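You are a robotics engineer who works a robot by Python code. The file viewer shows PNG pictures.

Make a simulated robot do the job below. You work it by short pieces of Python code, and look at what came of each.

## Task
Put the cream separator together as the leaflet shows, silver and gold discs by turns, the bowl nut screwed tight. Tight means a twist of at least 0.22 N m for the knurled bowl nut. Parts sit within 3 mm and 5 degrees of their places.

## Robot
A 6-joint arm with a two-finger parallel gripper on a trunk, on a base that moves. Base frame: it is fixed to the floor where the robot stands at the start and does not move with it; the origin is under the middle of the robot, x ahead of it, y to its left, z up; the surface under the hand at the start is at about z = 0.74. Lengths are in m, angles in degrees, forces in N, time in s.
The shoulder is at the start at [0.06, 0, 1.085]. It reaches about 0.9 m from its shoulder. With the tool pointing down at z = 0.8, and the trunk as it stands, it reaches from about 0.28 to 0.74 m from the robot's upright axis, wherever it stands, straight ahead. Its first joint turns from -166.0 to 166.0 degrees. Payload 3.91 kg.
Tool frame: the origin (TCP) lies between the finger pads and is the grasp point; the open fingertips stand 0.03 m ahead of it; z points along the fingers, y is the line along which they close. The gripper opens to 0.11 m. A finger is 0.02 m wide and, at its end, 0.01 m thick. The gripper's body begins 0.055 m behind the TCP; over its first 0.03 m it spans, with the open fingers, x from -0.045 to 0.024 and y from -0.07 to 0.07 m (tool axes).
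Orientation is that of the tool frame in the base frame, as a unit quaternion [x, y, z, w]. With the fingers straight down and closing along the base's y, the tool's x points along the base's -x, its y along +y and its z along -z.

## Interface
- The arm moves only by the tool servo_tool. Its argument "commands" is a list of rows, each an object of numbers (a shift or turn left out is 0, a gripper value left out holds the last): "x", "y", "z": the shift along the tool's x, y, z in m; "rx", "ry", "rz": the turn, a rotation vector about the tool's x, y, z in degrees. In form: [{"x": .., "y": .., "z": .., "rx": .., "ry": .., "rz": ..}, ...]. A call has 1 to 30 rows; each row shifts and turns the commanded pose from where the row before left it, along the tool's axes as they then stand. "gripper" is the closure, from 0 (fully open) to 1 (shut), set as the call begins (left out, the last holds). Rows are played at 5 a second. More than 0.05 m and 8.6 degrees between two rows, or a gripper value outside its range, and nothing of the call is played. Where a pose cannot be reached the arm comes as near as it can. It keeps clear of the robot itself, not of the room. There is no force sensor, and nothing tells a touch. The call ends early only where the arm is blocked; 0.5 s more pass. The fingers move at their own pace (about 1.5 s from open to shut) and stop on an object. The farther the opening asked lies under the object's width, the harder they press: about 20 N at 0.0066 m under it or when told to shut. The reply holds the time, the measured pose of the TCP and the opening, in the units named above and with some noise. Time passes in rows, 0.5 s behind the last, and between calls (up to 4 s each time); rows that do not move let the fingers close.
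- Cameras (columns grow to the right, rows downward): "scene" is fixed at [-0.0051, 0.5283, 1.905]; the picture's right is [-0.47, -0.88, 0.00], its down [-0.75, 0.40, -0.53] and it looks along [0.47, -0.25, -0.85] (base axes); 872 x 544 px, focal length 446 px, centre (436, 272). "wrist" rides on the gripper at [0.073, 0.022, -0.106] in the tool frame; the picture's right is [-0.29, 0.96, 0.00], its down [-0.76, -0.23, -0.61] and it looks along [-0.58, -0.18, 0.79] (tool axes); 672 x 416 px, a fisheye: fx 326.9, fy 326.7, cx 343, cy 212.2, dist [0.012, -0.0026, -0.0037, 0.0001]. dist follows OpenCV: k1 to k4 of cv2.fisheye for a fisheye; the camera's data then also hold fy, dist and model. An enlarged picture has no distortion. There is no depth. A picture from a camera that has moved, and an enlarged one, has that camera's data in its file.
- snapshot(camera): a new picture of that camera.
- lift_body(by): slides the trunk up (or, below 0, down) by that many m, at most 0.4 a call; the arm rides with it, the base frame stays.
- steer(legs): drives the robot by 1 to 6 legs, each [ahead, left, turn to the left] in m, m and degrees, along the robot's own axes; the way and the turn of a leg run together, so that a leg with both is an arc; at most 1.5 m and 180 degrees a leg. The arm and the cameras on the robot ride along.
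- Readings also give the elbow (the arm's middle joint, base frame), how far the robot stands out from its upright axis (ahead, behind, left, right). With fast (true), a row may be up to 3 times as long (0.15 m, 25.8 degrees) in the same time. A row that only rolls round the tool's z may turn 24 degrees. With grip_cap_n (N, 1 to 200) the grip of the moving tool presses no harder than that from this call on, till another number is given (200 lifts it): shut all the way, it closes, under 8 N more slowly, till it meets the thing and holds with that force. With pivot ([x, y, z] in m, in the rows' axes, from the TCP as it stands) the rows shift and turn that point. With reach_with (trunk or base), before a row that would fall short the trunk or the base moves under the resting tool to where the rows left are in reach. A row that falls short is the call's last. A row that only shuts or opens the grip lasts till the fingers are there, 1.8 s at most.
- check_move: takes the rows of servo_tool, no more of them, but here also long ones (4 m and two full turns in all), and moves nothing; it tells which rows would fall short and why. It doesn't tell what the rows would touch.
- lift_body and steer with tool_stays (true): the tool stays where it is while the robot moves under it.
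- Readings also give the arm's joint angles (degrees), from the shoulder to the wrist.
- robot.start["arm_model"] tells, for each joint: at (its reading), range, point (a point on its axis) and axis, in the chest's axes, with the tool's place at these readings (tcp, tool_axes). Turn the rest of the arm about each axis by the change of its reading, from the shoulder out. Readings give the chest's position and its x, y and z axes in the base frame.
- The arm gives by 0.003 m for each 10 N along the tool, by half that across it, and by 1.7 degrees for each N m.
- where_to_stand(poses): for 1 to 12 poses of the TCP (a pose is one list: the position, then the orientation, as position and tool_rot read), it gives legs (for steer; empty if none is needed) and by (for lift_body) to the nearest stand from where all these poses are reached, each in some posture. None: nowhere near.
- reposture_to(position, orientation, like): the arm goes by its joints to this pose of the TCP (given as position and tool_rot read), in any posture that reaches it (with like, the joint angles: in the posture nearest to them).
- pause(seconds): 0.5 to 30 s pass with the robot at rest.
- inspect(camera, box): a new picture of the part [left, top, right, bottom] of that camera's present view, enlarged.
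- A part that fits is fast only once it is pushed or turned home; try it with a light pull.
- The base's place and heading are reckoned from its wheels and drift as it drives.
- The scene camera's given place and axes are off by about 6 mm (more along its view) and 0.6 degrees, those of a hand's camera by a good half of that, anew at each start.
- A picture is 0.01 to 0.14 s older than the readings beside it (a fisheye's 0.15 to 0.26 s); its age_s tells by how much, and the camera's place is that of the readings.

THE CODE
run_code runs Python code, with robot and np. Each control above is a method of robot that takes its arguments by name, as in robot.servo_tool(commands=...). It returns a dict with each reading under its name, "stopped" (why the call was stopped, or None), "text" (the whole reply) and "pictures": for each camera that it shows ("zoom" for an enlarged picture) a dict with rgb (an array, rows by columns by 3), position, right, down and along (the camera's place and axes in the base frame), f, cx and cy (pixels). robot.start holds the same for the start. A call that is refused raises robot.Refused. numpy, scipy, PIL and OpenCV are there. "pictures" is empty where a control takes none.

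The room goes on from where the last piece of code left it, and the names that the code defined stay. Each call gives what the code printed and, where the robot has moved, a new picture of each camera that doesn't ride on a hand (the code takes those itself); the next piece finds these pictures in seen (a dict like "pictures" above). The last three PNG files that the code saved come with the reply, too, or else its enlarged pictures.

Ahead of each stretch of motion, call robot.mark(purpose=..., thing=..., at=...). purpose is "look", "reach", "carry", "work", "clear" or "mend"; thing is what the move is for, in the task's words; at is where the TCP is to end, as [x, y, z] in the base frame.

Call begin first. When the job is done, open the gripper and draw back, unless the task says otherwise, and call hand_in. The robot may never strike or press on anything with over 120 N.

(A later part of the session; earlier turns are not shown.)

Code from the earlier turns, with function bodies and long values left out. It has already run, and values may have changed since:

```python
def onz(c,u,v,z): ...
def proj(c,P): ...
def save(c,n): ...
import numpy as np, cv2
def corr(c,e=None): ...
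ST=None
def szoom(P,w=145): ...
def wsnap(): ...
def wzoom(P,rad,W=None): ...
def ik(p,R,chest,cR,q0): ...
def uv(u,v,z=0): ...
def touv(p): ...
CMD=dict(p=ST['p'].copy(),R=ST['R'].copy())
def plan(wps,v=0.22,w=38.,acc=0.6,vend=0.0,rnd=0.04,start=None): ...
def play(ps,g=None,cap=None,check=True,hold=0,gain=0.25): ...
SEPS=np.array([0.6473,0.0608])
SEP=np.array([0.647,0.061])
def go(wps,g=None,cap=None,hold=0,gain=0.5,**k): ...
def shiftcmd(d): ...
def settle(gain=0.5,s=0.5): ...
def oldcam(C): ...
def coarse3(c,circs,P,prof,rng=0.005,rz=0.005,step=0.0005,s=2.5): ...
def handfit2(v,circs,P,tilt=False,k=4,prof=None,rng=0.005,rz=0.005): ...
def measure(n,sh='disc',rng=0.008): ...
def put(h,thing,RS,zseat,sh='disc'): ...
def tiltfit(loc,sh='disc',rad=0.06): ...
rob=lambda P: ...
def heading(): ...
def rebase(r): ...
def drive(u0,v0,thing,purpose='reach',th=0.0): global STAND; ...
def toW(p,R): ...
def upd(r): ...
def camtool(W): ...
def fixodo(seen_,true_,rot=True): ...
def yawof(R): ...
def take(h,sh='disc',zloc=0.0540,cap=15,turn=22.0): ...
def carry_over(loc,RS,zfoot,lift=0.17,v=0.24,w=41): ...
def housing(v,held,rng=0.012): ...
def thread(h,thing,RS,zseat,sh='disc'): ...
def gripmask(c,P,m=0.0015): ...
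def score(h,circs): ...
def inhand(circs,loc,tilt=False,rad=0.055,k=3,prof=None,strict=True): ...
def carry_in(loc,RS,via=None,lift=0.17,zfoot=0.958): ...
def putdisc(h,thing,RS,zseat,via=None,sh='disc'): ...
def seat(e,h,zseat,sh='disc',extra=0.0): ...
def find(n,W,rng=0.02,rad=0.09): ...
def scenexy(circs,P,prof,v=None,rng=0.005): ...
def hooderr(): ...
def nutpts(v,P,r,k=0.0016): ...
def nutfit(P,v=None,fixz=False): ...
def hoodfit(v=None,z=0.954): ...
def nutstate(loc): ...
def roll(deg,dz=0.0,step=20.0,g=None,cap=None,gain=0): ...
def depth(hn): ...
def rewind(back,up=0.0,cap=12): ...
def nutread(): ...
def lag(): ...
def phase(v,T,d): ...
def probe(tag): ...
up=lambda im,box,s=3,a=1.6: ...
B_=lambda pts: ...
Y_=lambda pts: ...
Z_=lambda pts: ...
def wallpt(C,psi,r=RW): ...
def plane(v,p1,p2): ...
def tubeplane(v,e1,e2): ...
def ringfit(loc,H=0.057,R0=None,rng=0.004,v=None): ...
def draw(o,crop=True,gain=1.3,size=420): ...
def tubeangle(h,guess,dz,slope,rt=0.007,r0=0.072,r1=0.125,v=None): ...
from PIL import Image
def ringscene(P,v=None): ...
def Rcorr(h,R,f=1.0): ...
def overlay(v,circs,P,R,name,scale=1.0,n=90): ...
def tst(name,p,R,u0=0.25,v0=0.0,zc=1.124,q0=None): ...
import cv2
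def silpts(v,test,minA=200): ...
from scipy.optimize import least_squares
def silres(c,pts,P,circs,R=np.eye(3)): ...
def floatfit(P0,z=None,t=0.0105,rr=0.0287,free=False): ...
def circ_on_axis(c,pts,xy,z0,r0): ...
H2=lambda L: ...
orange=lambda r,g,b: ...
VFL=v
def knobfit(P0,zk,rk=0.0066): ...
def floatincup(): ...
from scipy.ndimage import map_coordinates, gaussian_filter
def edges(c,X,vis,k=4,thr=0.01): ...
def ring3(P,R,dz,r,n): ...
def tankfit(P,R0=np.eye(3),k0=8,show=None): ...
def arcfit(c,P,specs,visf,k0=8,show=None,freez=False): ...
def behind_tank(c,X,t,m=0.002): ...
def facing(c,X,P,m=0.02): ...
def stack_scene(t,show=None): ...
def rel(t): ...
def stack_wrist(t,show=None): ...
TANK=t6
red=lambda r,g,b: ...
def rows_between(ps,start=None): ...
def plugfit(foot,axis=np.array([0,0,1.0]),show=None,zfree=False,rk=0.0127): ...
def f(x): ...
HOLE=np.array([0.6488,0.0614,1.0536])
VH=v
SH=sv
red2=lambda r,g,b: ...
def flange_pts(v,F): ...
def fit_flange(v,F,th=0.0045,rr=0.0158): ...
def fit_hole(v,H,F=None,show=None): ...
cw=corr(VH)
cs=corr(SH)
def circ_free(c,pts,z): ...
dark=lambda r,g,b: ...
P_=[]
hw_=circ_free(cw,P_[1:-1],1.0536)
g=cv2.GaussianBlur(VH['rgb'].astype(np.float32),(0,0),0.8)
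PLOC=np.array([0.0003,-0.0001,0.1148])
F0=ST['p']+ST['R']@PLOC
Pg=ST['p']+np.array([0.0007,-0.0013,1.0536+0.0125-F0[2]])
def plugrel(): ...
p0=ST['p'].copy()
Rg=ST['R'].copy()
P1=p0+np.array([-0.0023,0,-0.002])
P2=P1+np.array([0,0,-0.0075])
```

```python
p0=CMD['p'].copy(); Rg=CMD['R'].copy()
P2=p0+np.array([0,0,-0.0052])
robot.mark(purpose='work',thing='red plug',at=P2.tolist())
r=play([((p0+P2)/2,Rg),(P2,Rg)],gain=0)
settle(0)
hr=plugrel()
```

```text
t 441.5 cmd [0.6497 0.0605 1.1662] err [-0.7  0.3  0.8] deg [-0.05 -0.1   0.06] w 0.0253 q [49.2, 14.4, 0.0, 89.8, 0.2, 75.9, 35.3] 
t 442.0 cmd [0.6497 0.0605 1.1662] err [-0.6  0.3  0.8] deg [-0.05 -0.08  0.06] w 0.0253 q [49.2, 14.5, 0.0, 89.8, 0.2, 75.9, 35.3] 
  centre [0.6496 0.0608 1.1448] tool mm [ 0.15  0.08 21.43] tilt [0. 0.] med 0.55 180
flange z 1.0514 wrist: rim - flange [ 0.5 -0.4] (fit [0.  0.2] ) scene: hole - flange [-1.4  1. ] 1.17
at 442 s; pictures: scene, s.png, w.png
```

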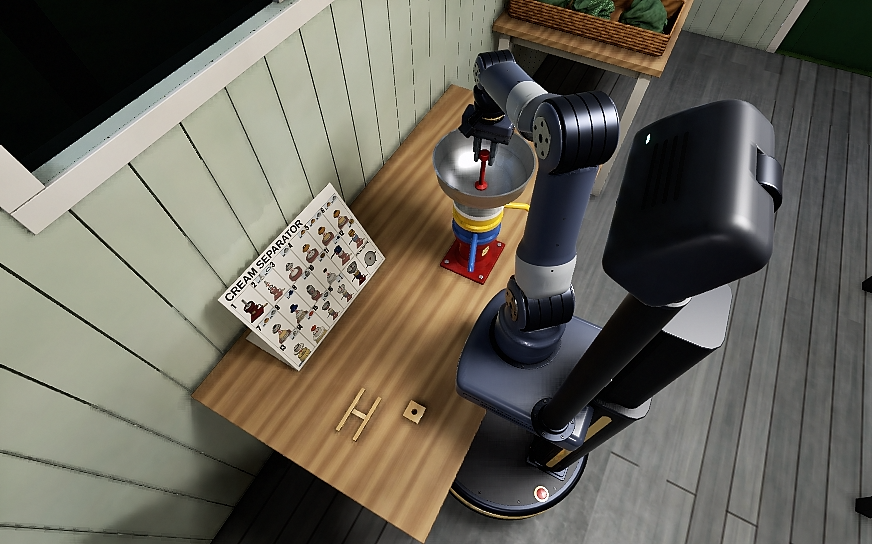

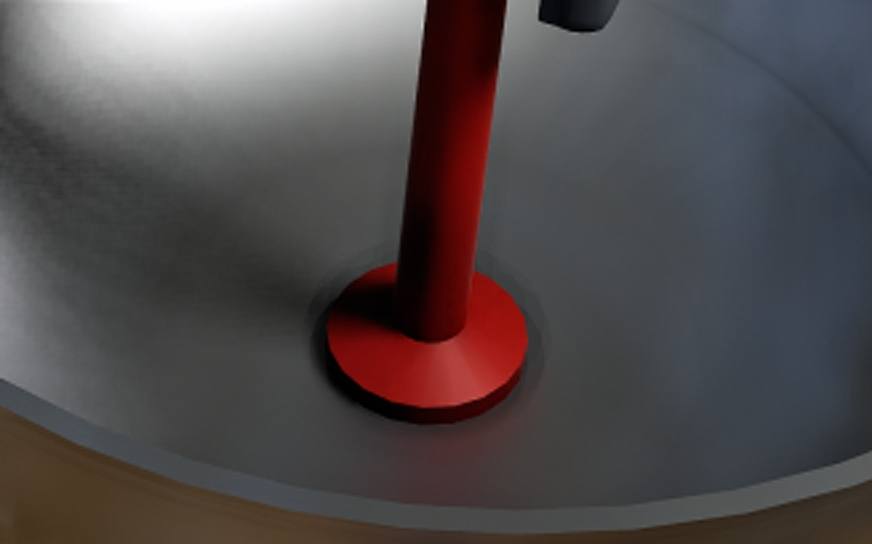

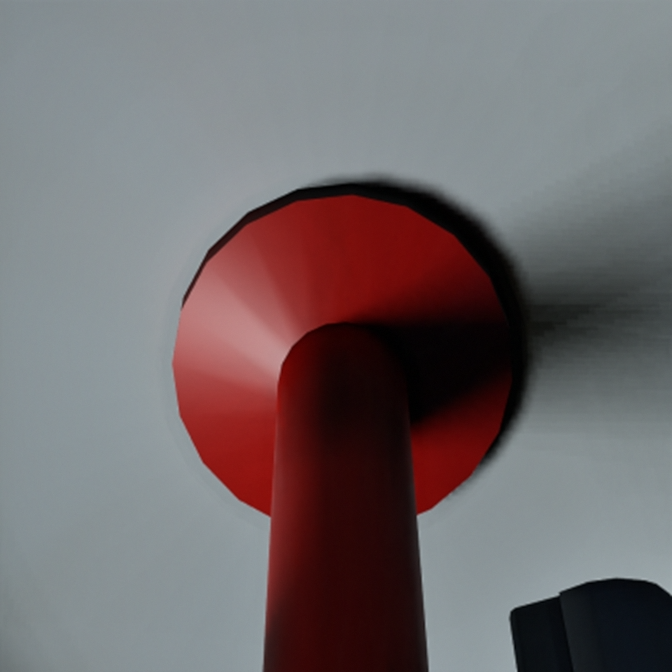

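```python
p0=CMD['p'].copy(); R0=CMD['R'].copy()
Pe=uv(0.60,0.0,1.20)
robot.mark(purpose='clear',thing='red plug',at=Pe.tolist())
ps=[(p0,R0),(p0,R0),(p0,R0)]+plan([(p0+[0,0,0.085],R0,0.03),(uv(0.59,-0.12,1.25),R0,0.06),(Pe,R0)],v=0.2,acc=0.5)
for p,R in ps: print(np.round(touv(p),3),round(p[2],3))
r=play(ps,g=0.0,gain=0.5)
settle()
save(wsnap(),'w2.png')
SE=szoom(np.r_[SEP,1.0],230); save(SE,'s.png')
WE=wzoom(np.r_[SEP,1.0],0.2); save(WE,'w.png')
```

```text
[ 0.573 -0.312] 1.166
[ 0.573 -0.312] 1.166
[ 0.573 -0.312] 1.166
[ 0.573 -0.312] 1.176
[ 0.573 -0.312] 1.203
[ 0.573 -0.309] 1.237
[ 0.575 -0.286] 1.251
[ 0.579 -0.248] 1.251
[ 0.582 -0.211] 1.251
[ 0.585 -0.174] 1.25
[ 0.588 -0.137] 1.247
[ 0.592 -0.101] 1.24
[ 0.594 -0.067] 1.228
[ 0.597 -0.038] 1.216
[ 0.599 -0.017] 1.207
[ 0.6   -0.005] 1.202
[ 0.6 -0. ] 1.2
t 447.5 cmd [0.498  0.3346 1.2   ] err [-0.7 -0.4 -1.2] deg [-0.13 -0.09  0.14] w 0.11 q [-4.8, -2.8, 0.0, 101.8, 0.2, 81.0, 89.3] 
t 448.0 cmd [0.4976 0.3344 1.1994] err [-0.4 -0.2 -0.6] deg [-0.05 -0.04  0.05] w 0.11 q [-4.8, -2.8, 0.0, 101.8, 0.2, 81.0, 89.3]
at 448 s; pictures: scene, w2.png, s.png, w.png
```

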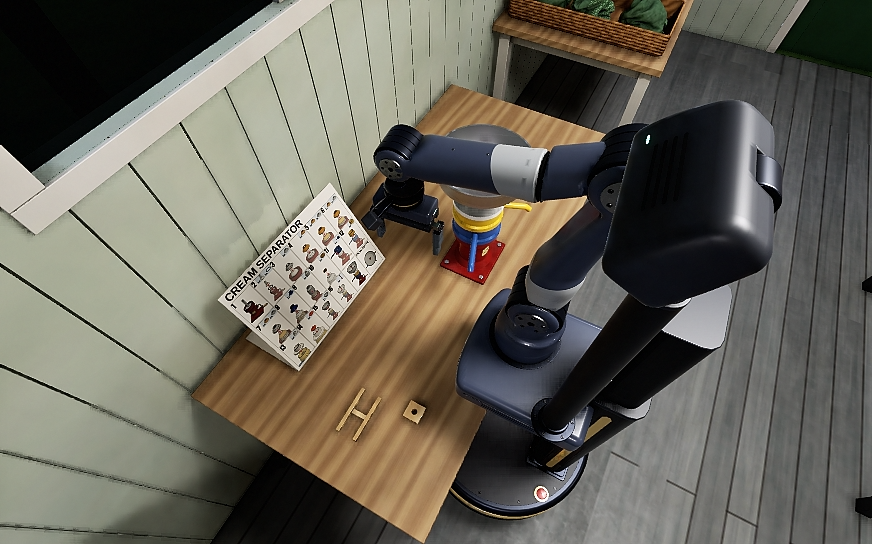

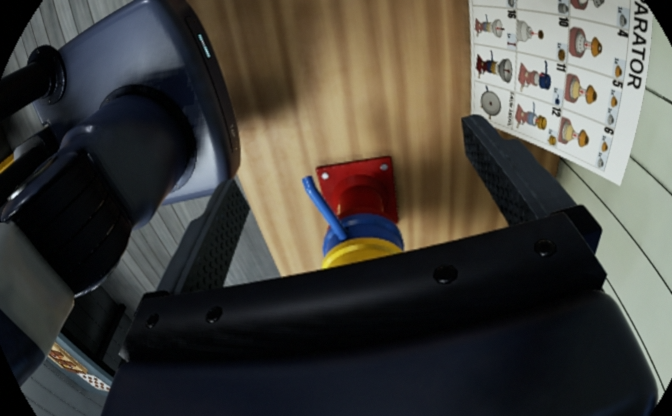

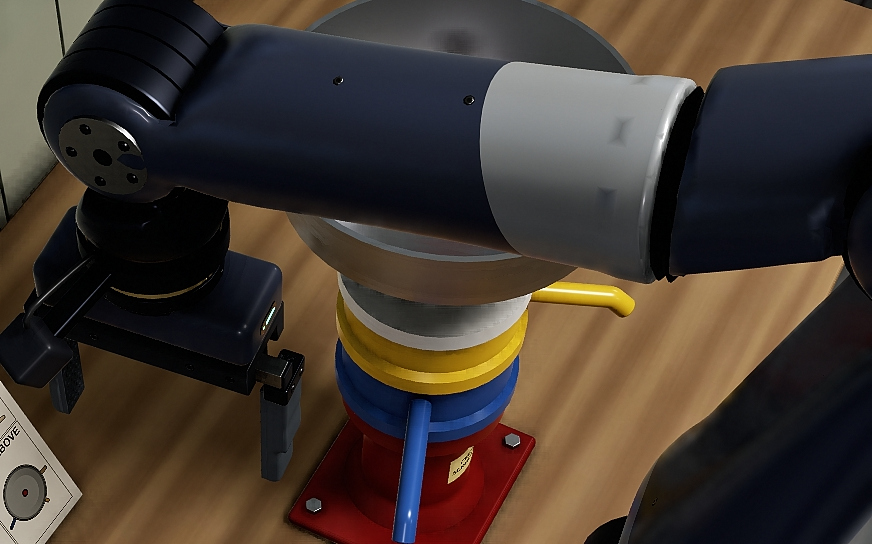

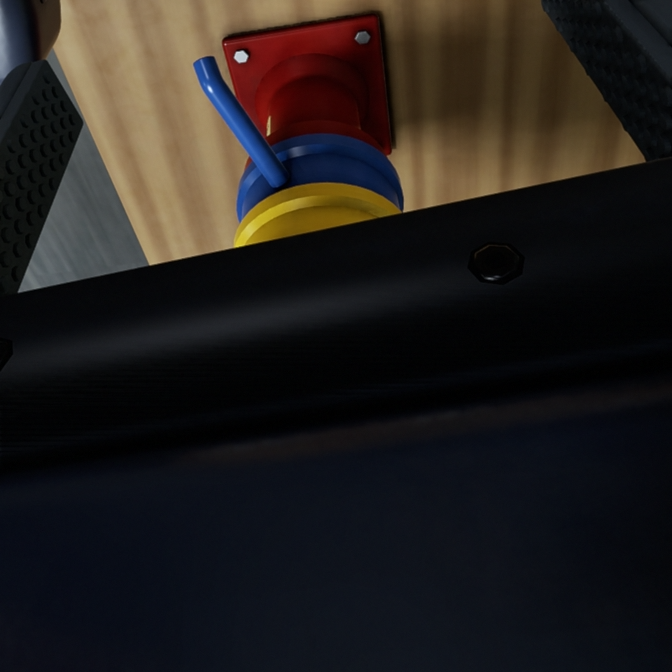

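```python
c=corr(szoom(np.r_[0.63,0.04,0.95],150))
P0=np.r_[SEPS,0]
vf=lambda X,dz,r_:facing(c,X,P0,0.05)&~behind_tank(c,X,TANK,0.004)
print('blue',end='');   pb=arcfit(c,np.r_[SEPS,0.8915],[(0,0.0693),(0.0124,0.0693)],vf,k0=5)
print('yellow',end=''); py=arcfit(c,np.r_[SEPS+[0.001,0.0005],0.949],[(0,0.0693),(0.0124,0.0693)],vf,k0=5,show='o.png')
print('cover',end='');  pc=arcfit(c,np.r_[SEPS+[0.001,0.001],0.9975],[(0,0.0684),(0.0148,0.0684)],vf,k0=5)
for n_,p_ in (('blue',pb),('yellow',py),('cover',pc)): print(n_,'off axis mm',np.round(1000*(p_[:2]-SEPS),1))
sv=szoom(np.r_[0.60,0.05,0.95],170)
tubeangle(dict(P=np.r_[pb[:2],0.9585],R=np.eye(3)),143.6,-0.0297,-5,v=sv)
tubeangle(dict(P=np.r_[py[:2],1.007],R=np.eye(3)),243.6,-0.028,-8,v=sv,r0=0.08,r1=0.12)
cam=c['position']; sh=uv(touv(ST['chest'])[0]+0.06,touv(ST['chest'])[1],1.124)
def seg_dist(a,b,p,q):
    t=np.linspace(0,1,60)[:,None]; A=a+t*(b-a); B=p+t*(q-p); return np.linalg.norm(A[:,None]-B[None],axis=2).min()
for u_,v_,z_ in [(0.60,0.12,1.12),(0.64,0.12,1.10),(0.66,0.18,1.10),(0.68,0.15,1.05),(0.70,0.2,1.05)]:
    p=uv(u_,v_,z_); q_,e_=ik(p,R0,ST['chest'],ST['cax'],np.array(ST['q'],float))
    dd=(p-sh)[:2]; dd/=np.linalg.norm(dd); el=sh+0.365*np.r_[np.sin(np.radians(q_[1]-3))*dd,np.cos(np.radians(q_[1]-3))]; wr=p+[0,0,0.205]
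    print((u_,v_,z_),np.round(q_),[round(min(seg_dist(cam,np.r_[SEP,zz],sh,el),seg_dist(cam,np.r_[SEP,zz],el,wr)),3) for zz in (1.165,1.054,0.95)])
```

```text
blue  arc centre [0.6492 0.0601 0.8915] med 0.29 [99, 92]
yellow  arc centre [0.6495 0.0606 0.949 ] med 0.48 [107, 103]
cover  arc centre [0.6489 0.0619 0.9975] med 0.5 [104, 70]
blue off axis mm [ 1.9 -0.7]
yellow off axis mm [ 2.2 -0.2]
cover off axis mm [1.6 1.1]
  tube scene 143.85 score 0.53 width 0.3
  tube scene 240.95 score 0.37 width 6.5
(0.6, 0.12, 1.12) [-101.   17.    0.   96.    0.   67.  116.] [np.float64(0.039), np.float64(0.005), np.float64(0.032)]
(0.64, 0.12, 1.1) [-98.  23.   0.  91.   0.  66. 113.] [np.float64(0.026), np.float64(0.015), np.float64(0.04)]
(0.66, 0.18, 1.1) [-103.   30.    0.   81.    0.   69.  119.] [np.float64(0.055), np.float64(0.024), np.float64(0.001)]
(0.68, 0.15, 1.05) [-99.  34.   0.  84.   0.  61. 114.] [np.float64(0.071), np.float64(0.04), np.float64(0.015)]
(0.7, 0.2, 1.05) [-103.   40.    0.   75.    0.   65.  118.] [np.float64(0.111), np.float64(0.076), np.float64(0.045)]
at 448 s; pictures: o.png
```

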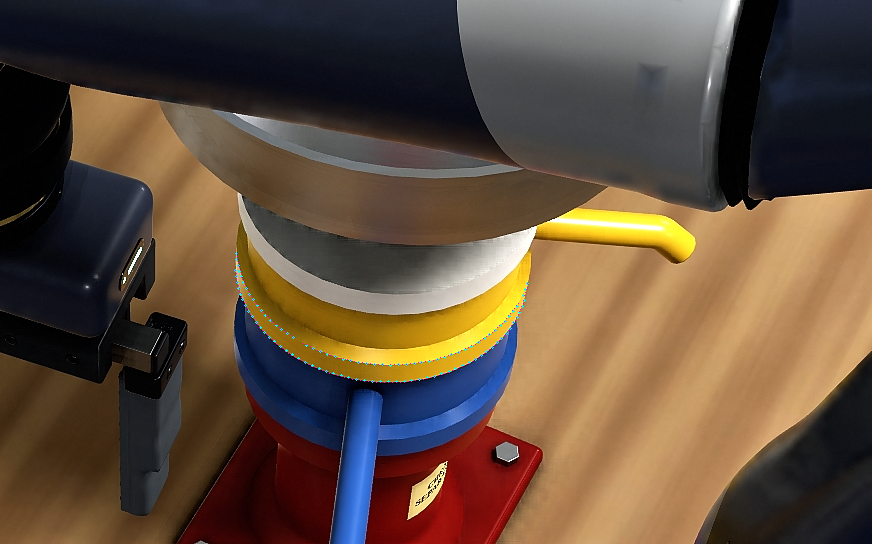

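```python
print('from above, before the tank went on:')
tubeangle(dict(P=np.array([0.6477,0.061,1.007]),R=np.eye(3)),243.6,-0.028,-8,v=VFL,r0=0.078,r1=0.11)
tubeangle(dict(P=np.array([0.6467,0.0605,0.9585]),R=np.eye(3)),143.6,-0.0297,-5,v=VFL,r0=0.085,r1=0.125)
Pe=uv(0.70,0.21,1.05)
robot.mark(purpose='clear',thing='cream separator',at=Pe.tolist())
r=go([(Pe,CMD['R'])],gain=0.5)
settle()
SE=szoom(np.r_[SEP,1.03],220); save(SE,'s.png')
S2=szoom(np.r_[SEP,1.11],90); save(S2,'s2.png')
save(wsnap(),'w2.png')
```

```text
from above, before the tank went on:
  tube wrist 243.07 score 0.4 width 4.2
  tube wrist 142.95 score 0.54 width 0.9
t 450.8 cmd [0.4639 0.5647 1.05  ] err [-1.9 -0.6  2.1] deg [-0.08 -0.01 -0.07] w 0.11 q [-31.4, 32.1, 0.0, 87.3, 0.2, 60.6, 115.8] 
t 451.3 cmd [0.4629 0.5644 1.051 ] err [-0.5 -0.4  1.3] deg [-0.03 -0.01 -0.03] w 0.11 q [-31.3, 32.1, 0.0, 87.3, 0.2, 60.6, 115.8]
at 451 s; pictures: scene, s.png, s2.png, w2.png
```

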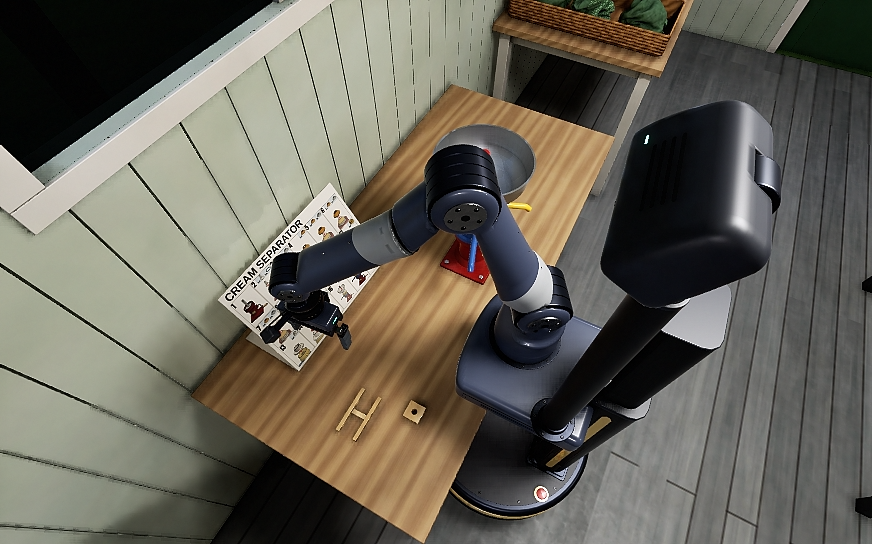

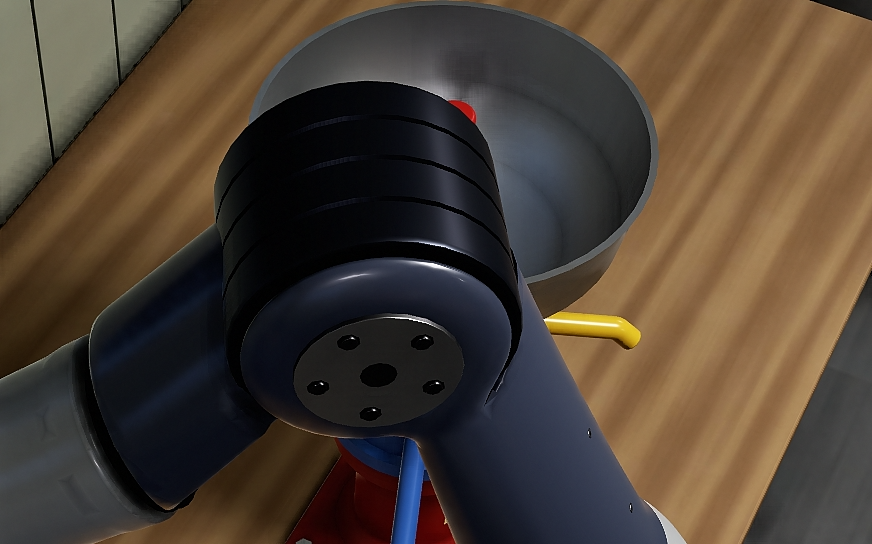

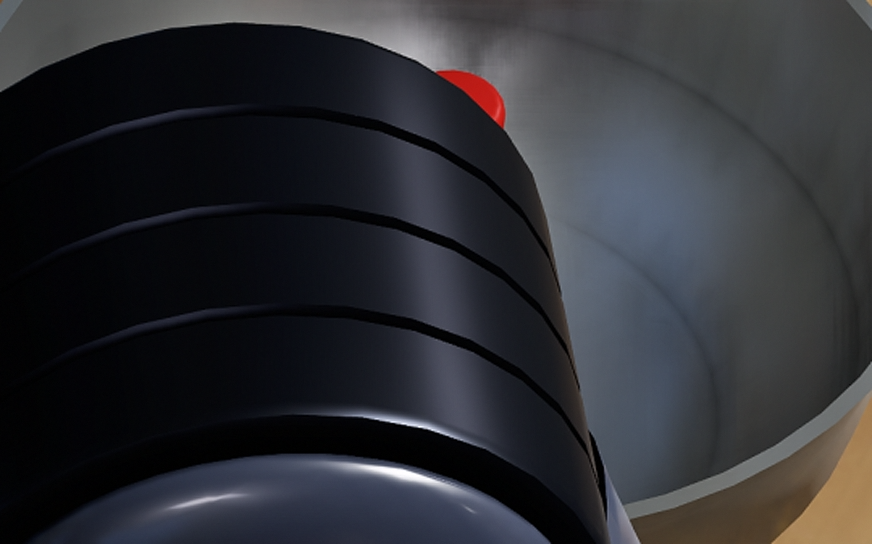

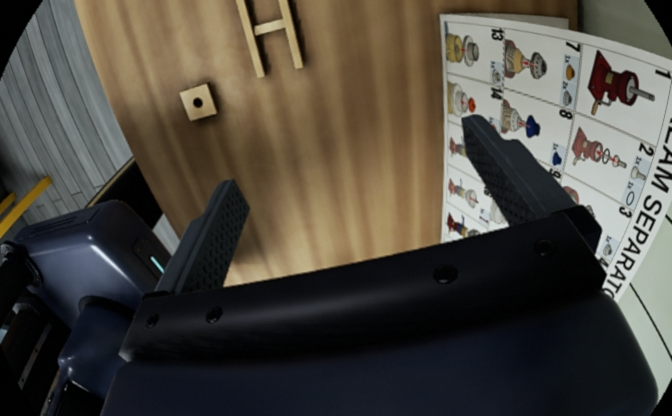

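```python
KT=np.array([0.6490,0.0605,1.0536+0.1148-0.0023])
v=szoom(KT,30); c=corr(v)
pts=silpts(v,lambda r,g,b:(r>90)&(r>2.2*g)&(r>2.2*b))
cirk=[(-0.002,0.0127),(0,0.0107),(-0.017,0.0127)]
res=silres(c,pts,KT,cirk)
im=v['rgb'].copy()
for dz,r_ in cirk[:2]:
    for q_ in proj(c,ring3(KT,np.eye(3),dz,r_,60)): cv2.circle(im,(int(round(q_[0])),int(round(q_[1]))),1,(0,255,255),-1)
Image.fromarray(im).save('o.png')
# outline points that border the tank, not the arm
ctr=np.array(proj(c,KT[None]))[0,:2]; out=pts+ (pts-ctr)/np.linalg.norm(pts-ctr,axis=1)[:,None]*6
g=v['rgb'][np.clip(out[:,1].astype(int),0,543),np.clip(out[:,0].astype(int),0,871)].astype(float); k=(g[:,1]>45)&(g[:,0]<1.5*g[:,1])
s=least_squares(lambda x:silres(c,pts[k],np.r_[x,KT[2]],cirk),KT[:2],loss='cauchy',x_scale=0.001)
print('knob',np.round(s.x,4),'off the hole mm',np.round(1000*(s.x-[0.6489,0.0604]),1),k.sum(),np.median(abs(s.fun)))
c=corr(szoom(np.r_[SEP,1.13],170))
def vt(X,dz,r_):
    an=np.degrees(np.arctan2(X[:,1]-0.0606,X[:,0]-0.649))%360; return (an>195)|(an<35)
pt=arcfit(c,np.array([0.6493,0.0607,1.1466]),[(0,0.1226),(0,0.1185)],vt,k0=4,show='o2.png')
print('tank off axis mm',np.round(1000*(pt[:2]-SEPS),1))
```

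```text
knob [0.6483 0.0614] off the hole mm [-0.6  1. ] 171 0.43681252437954754
  arc centre [0.6492 0.0607 1.1466] med 0.26 [132, 133]
tank off axis mm [ 1.9 -0.1]
at 451 s; pictures: o.png, o2.png
```

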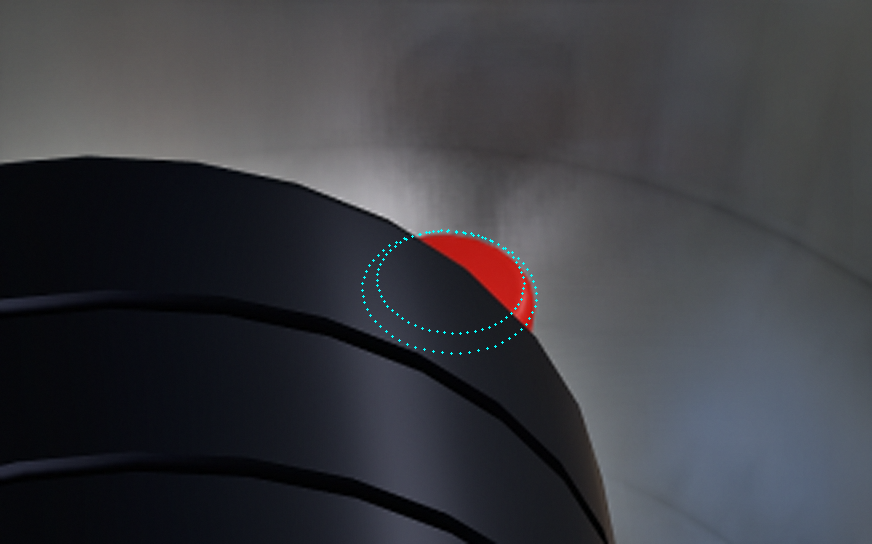

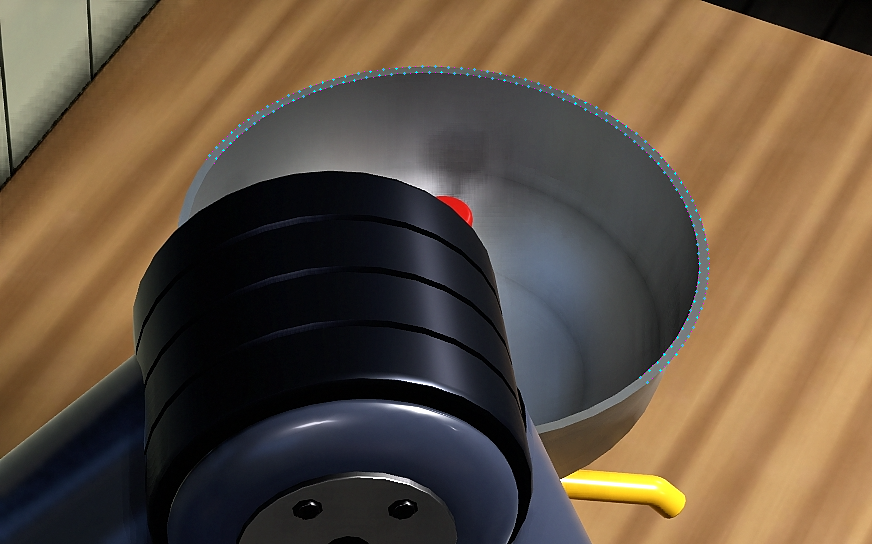

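Request:
hand_in()

```text
Handed in.
```

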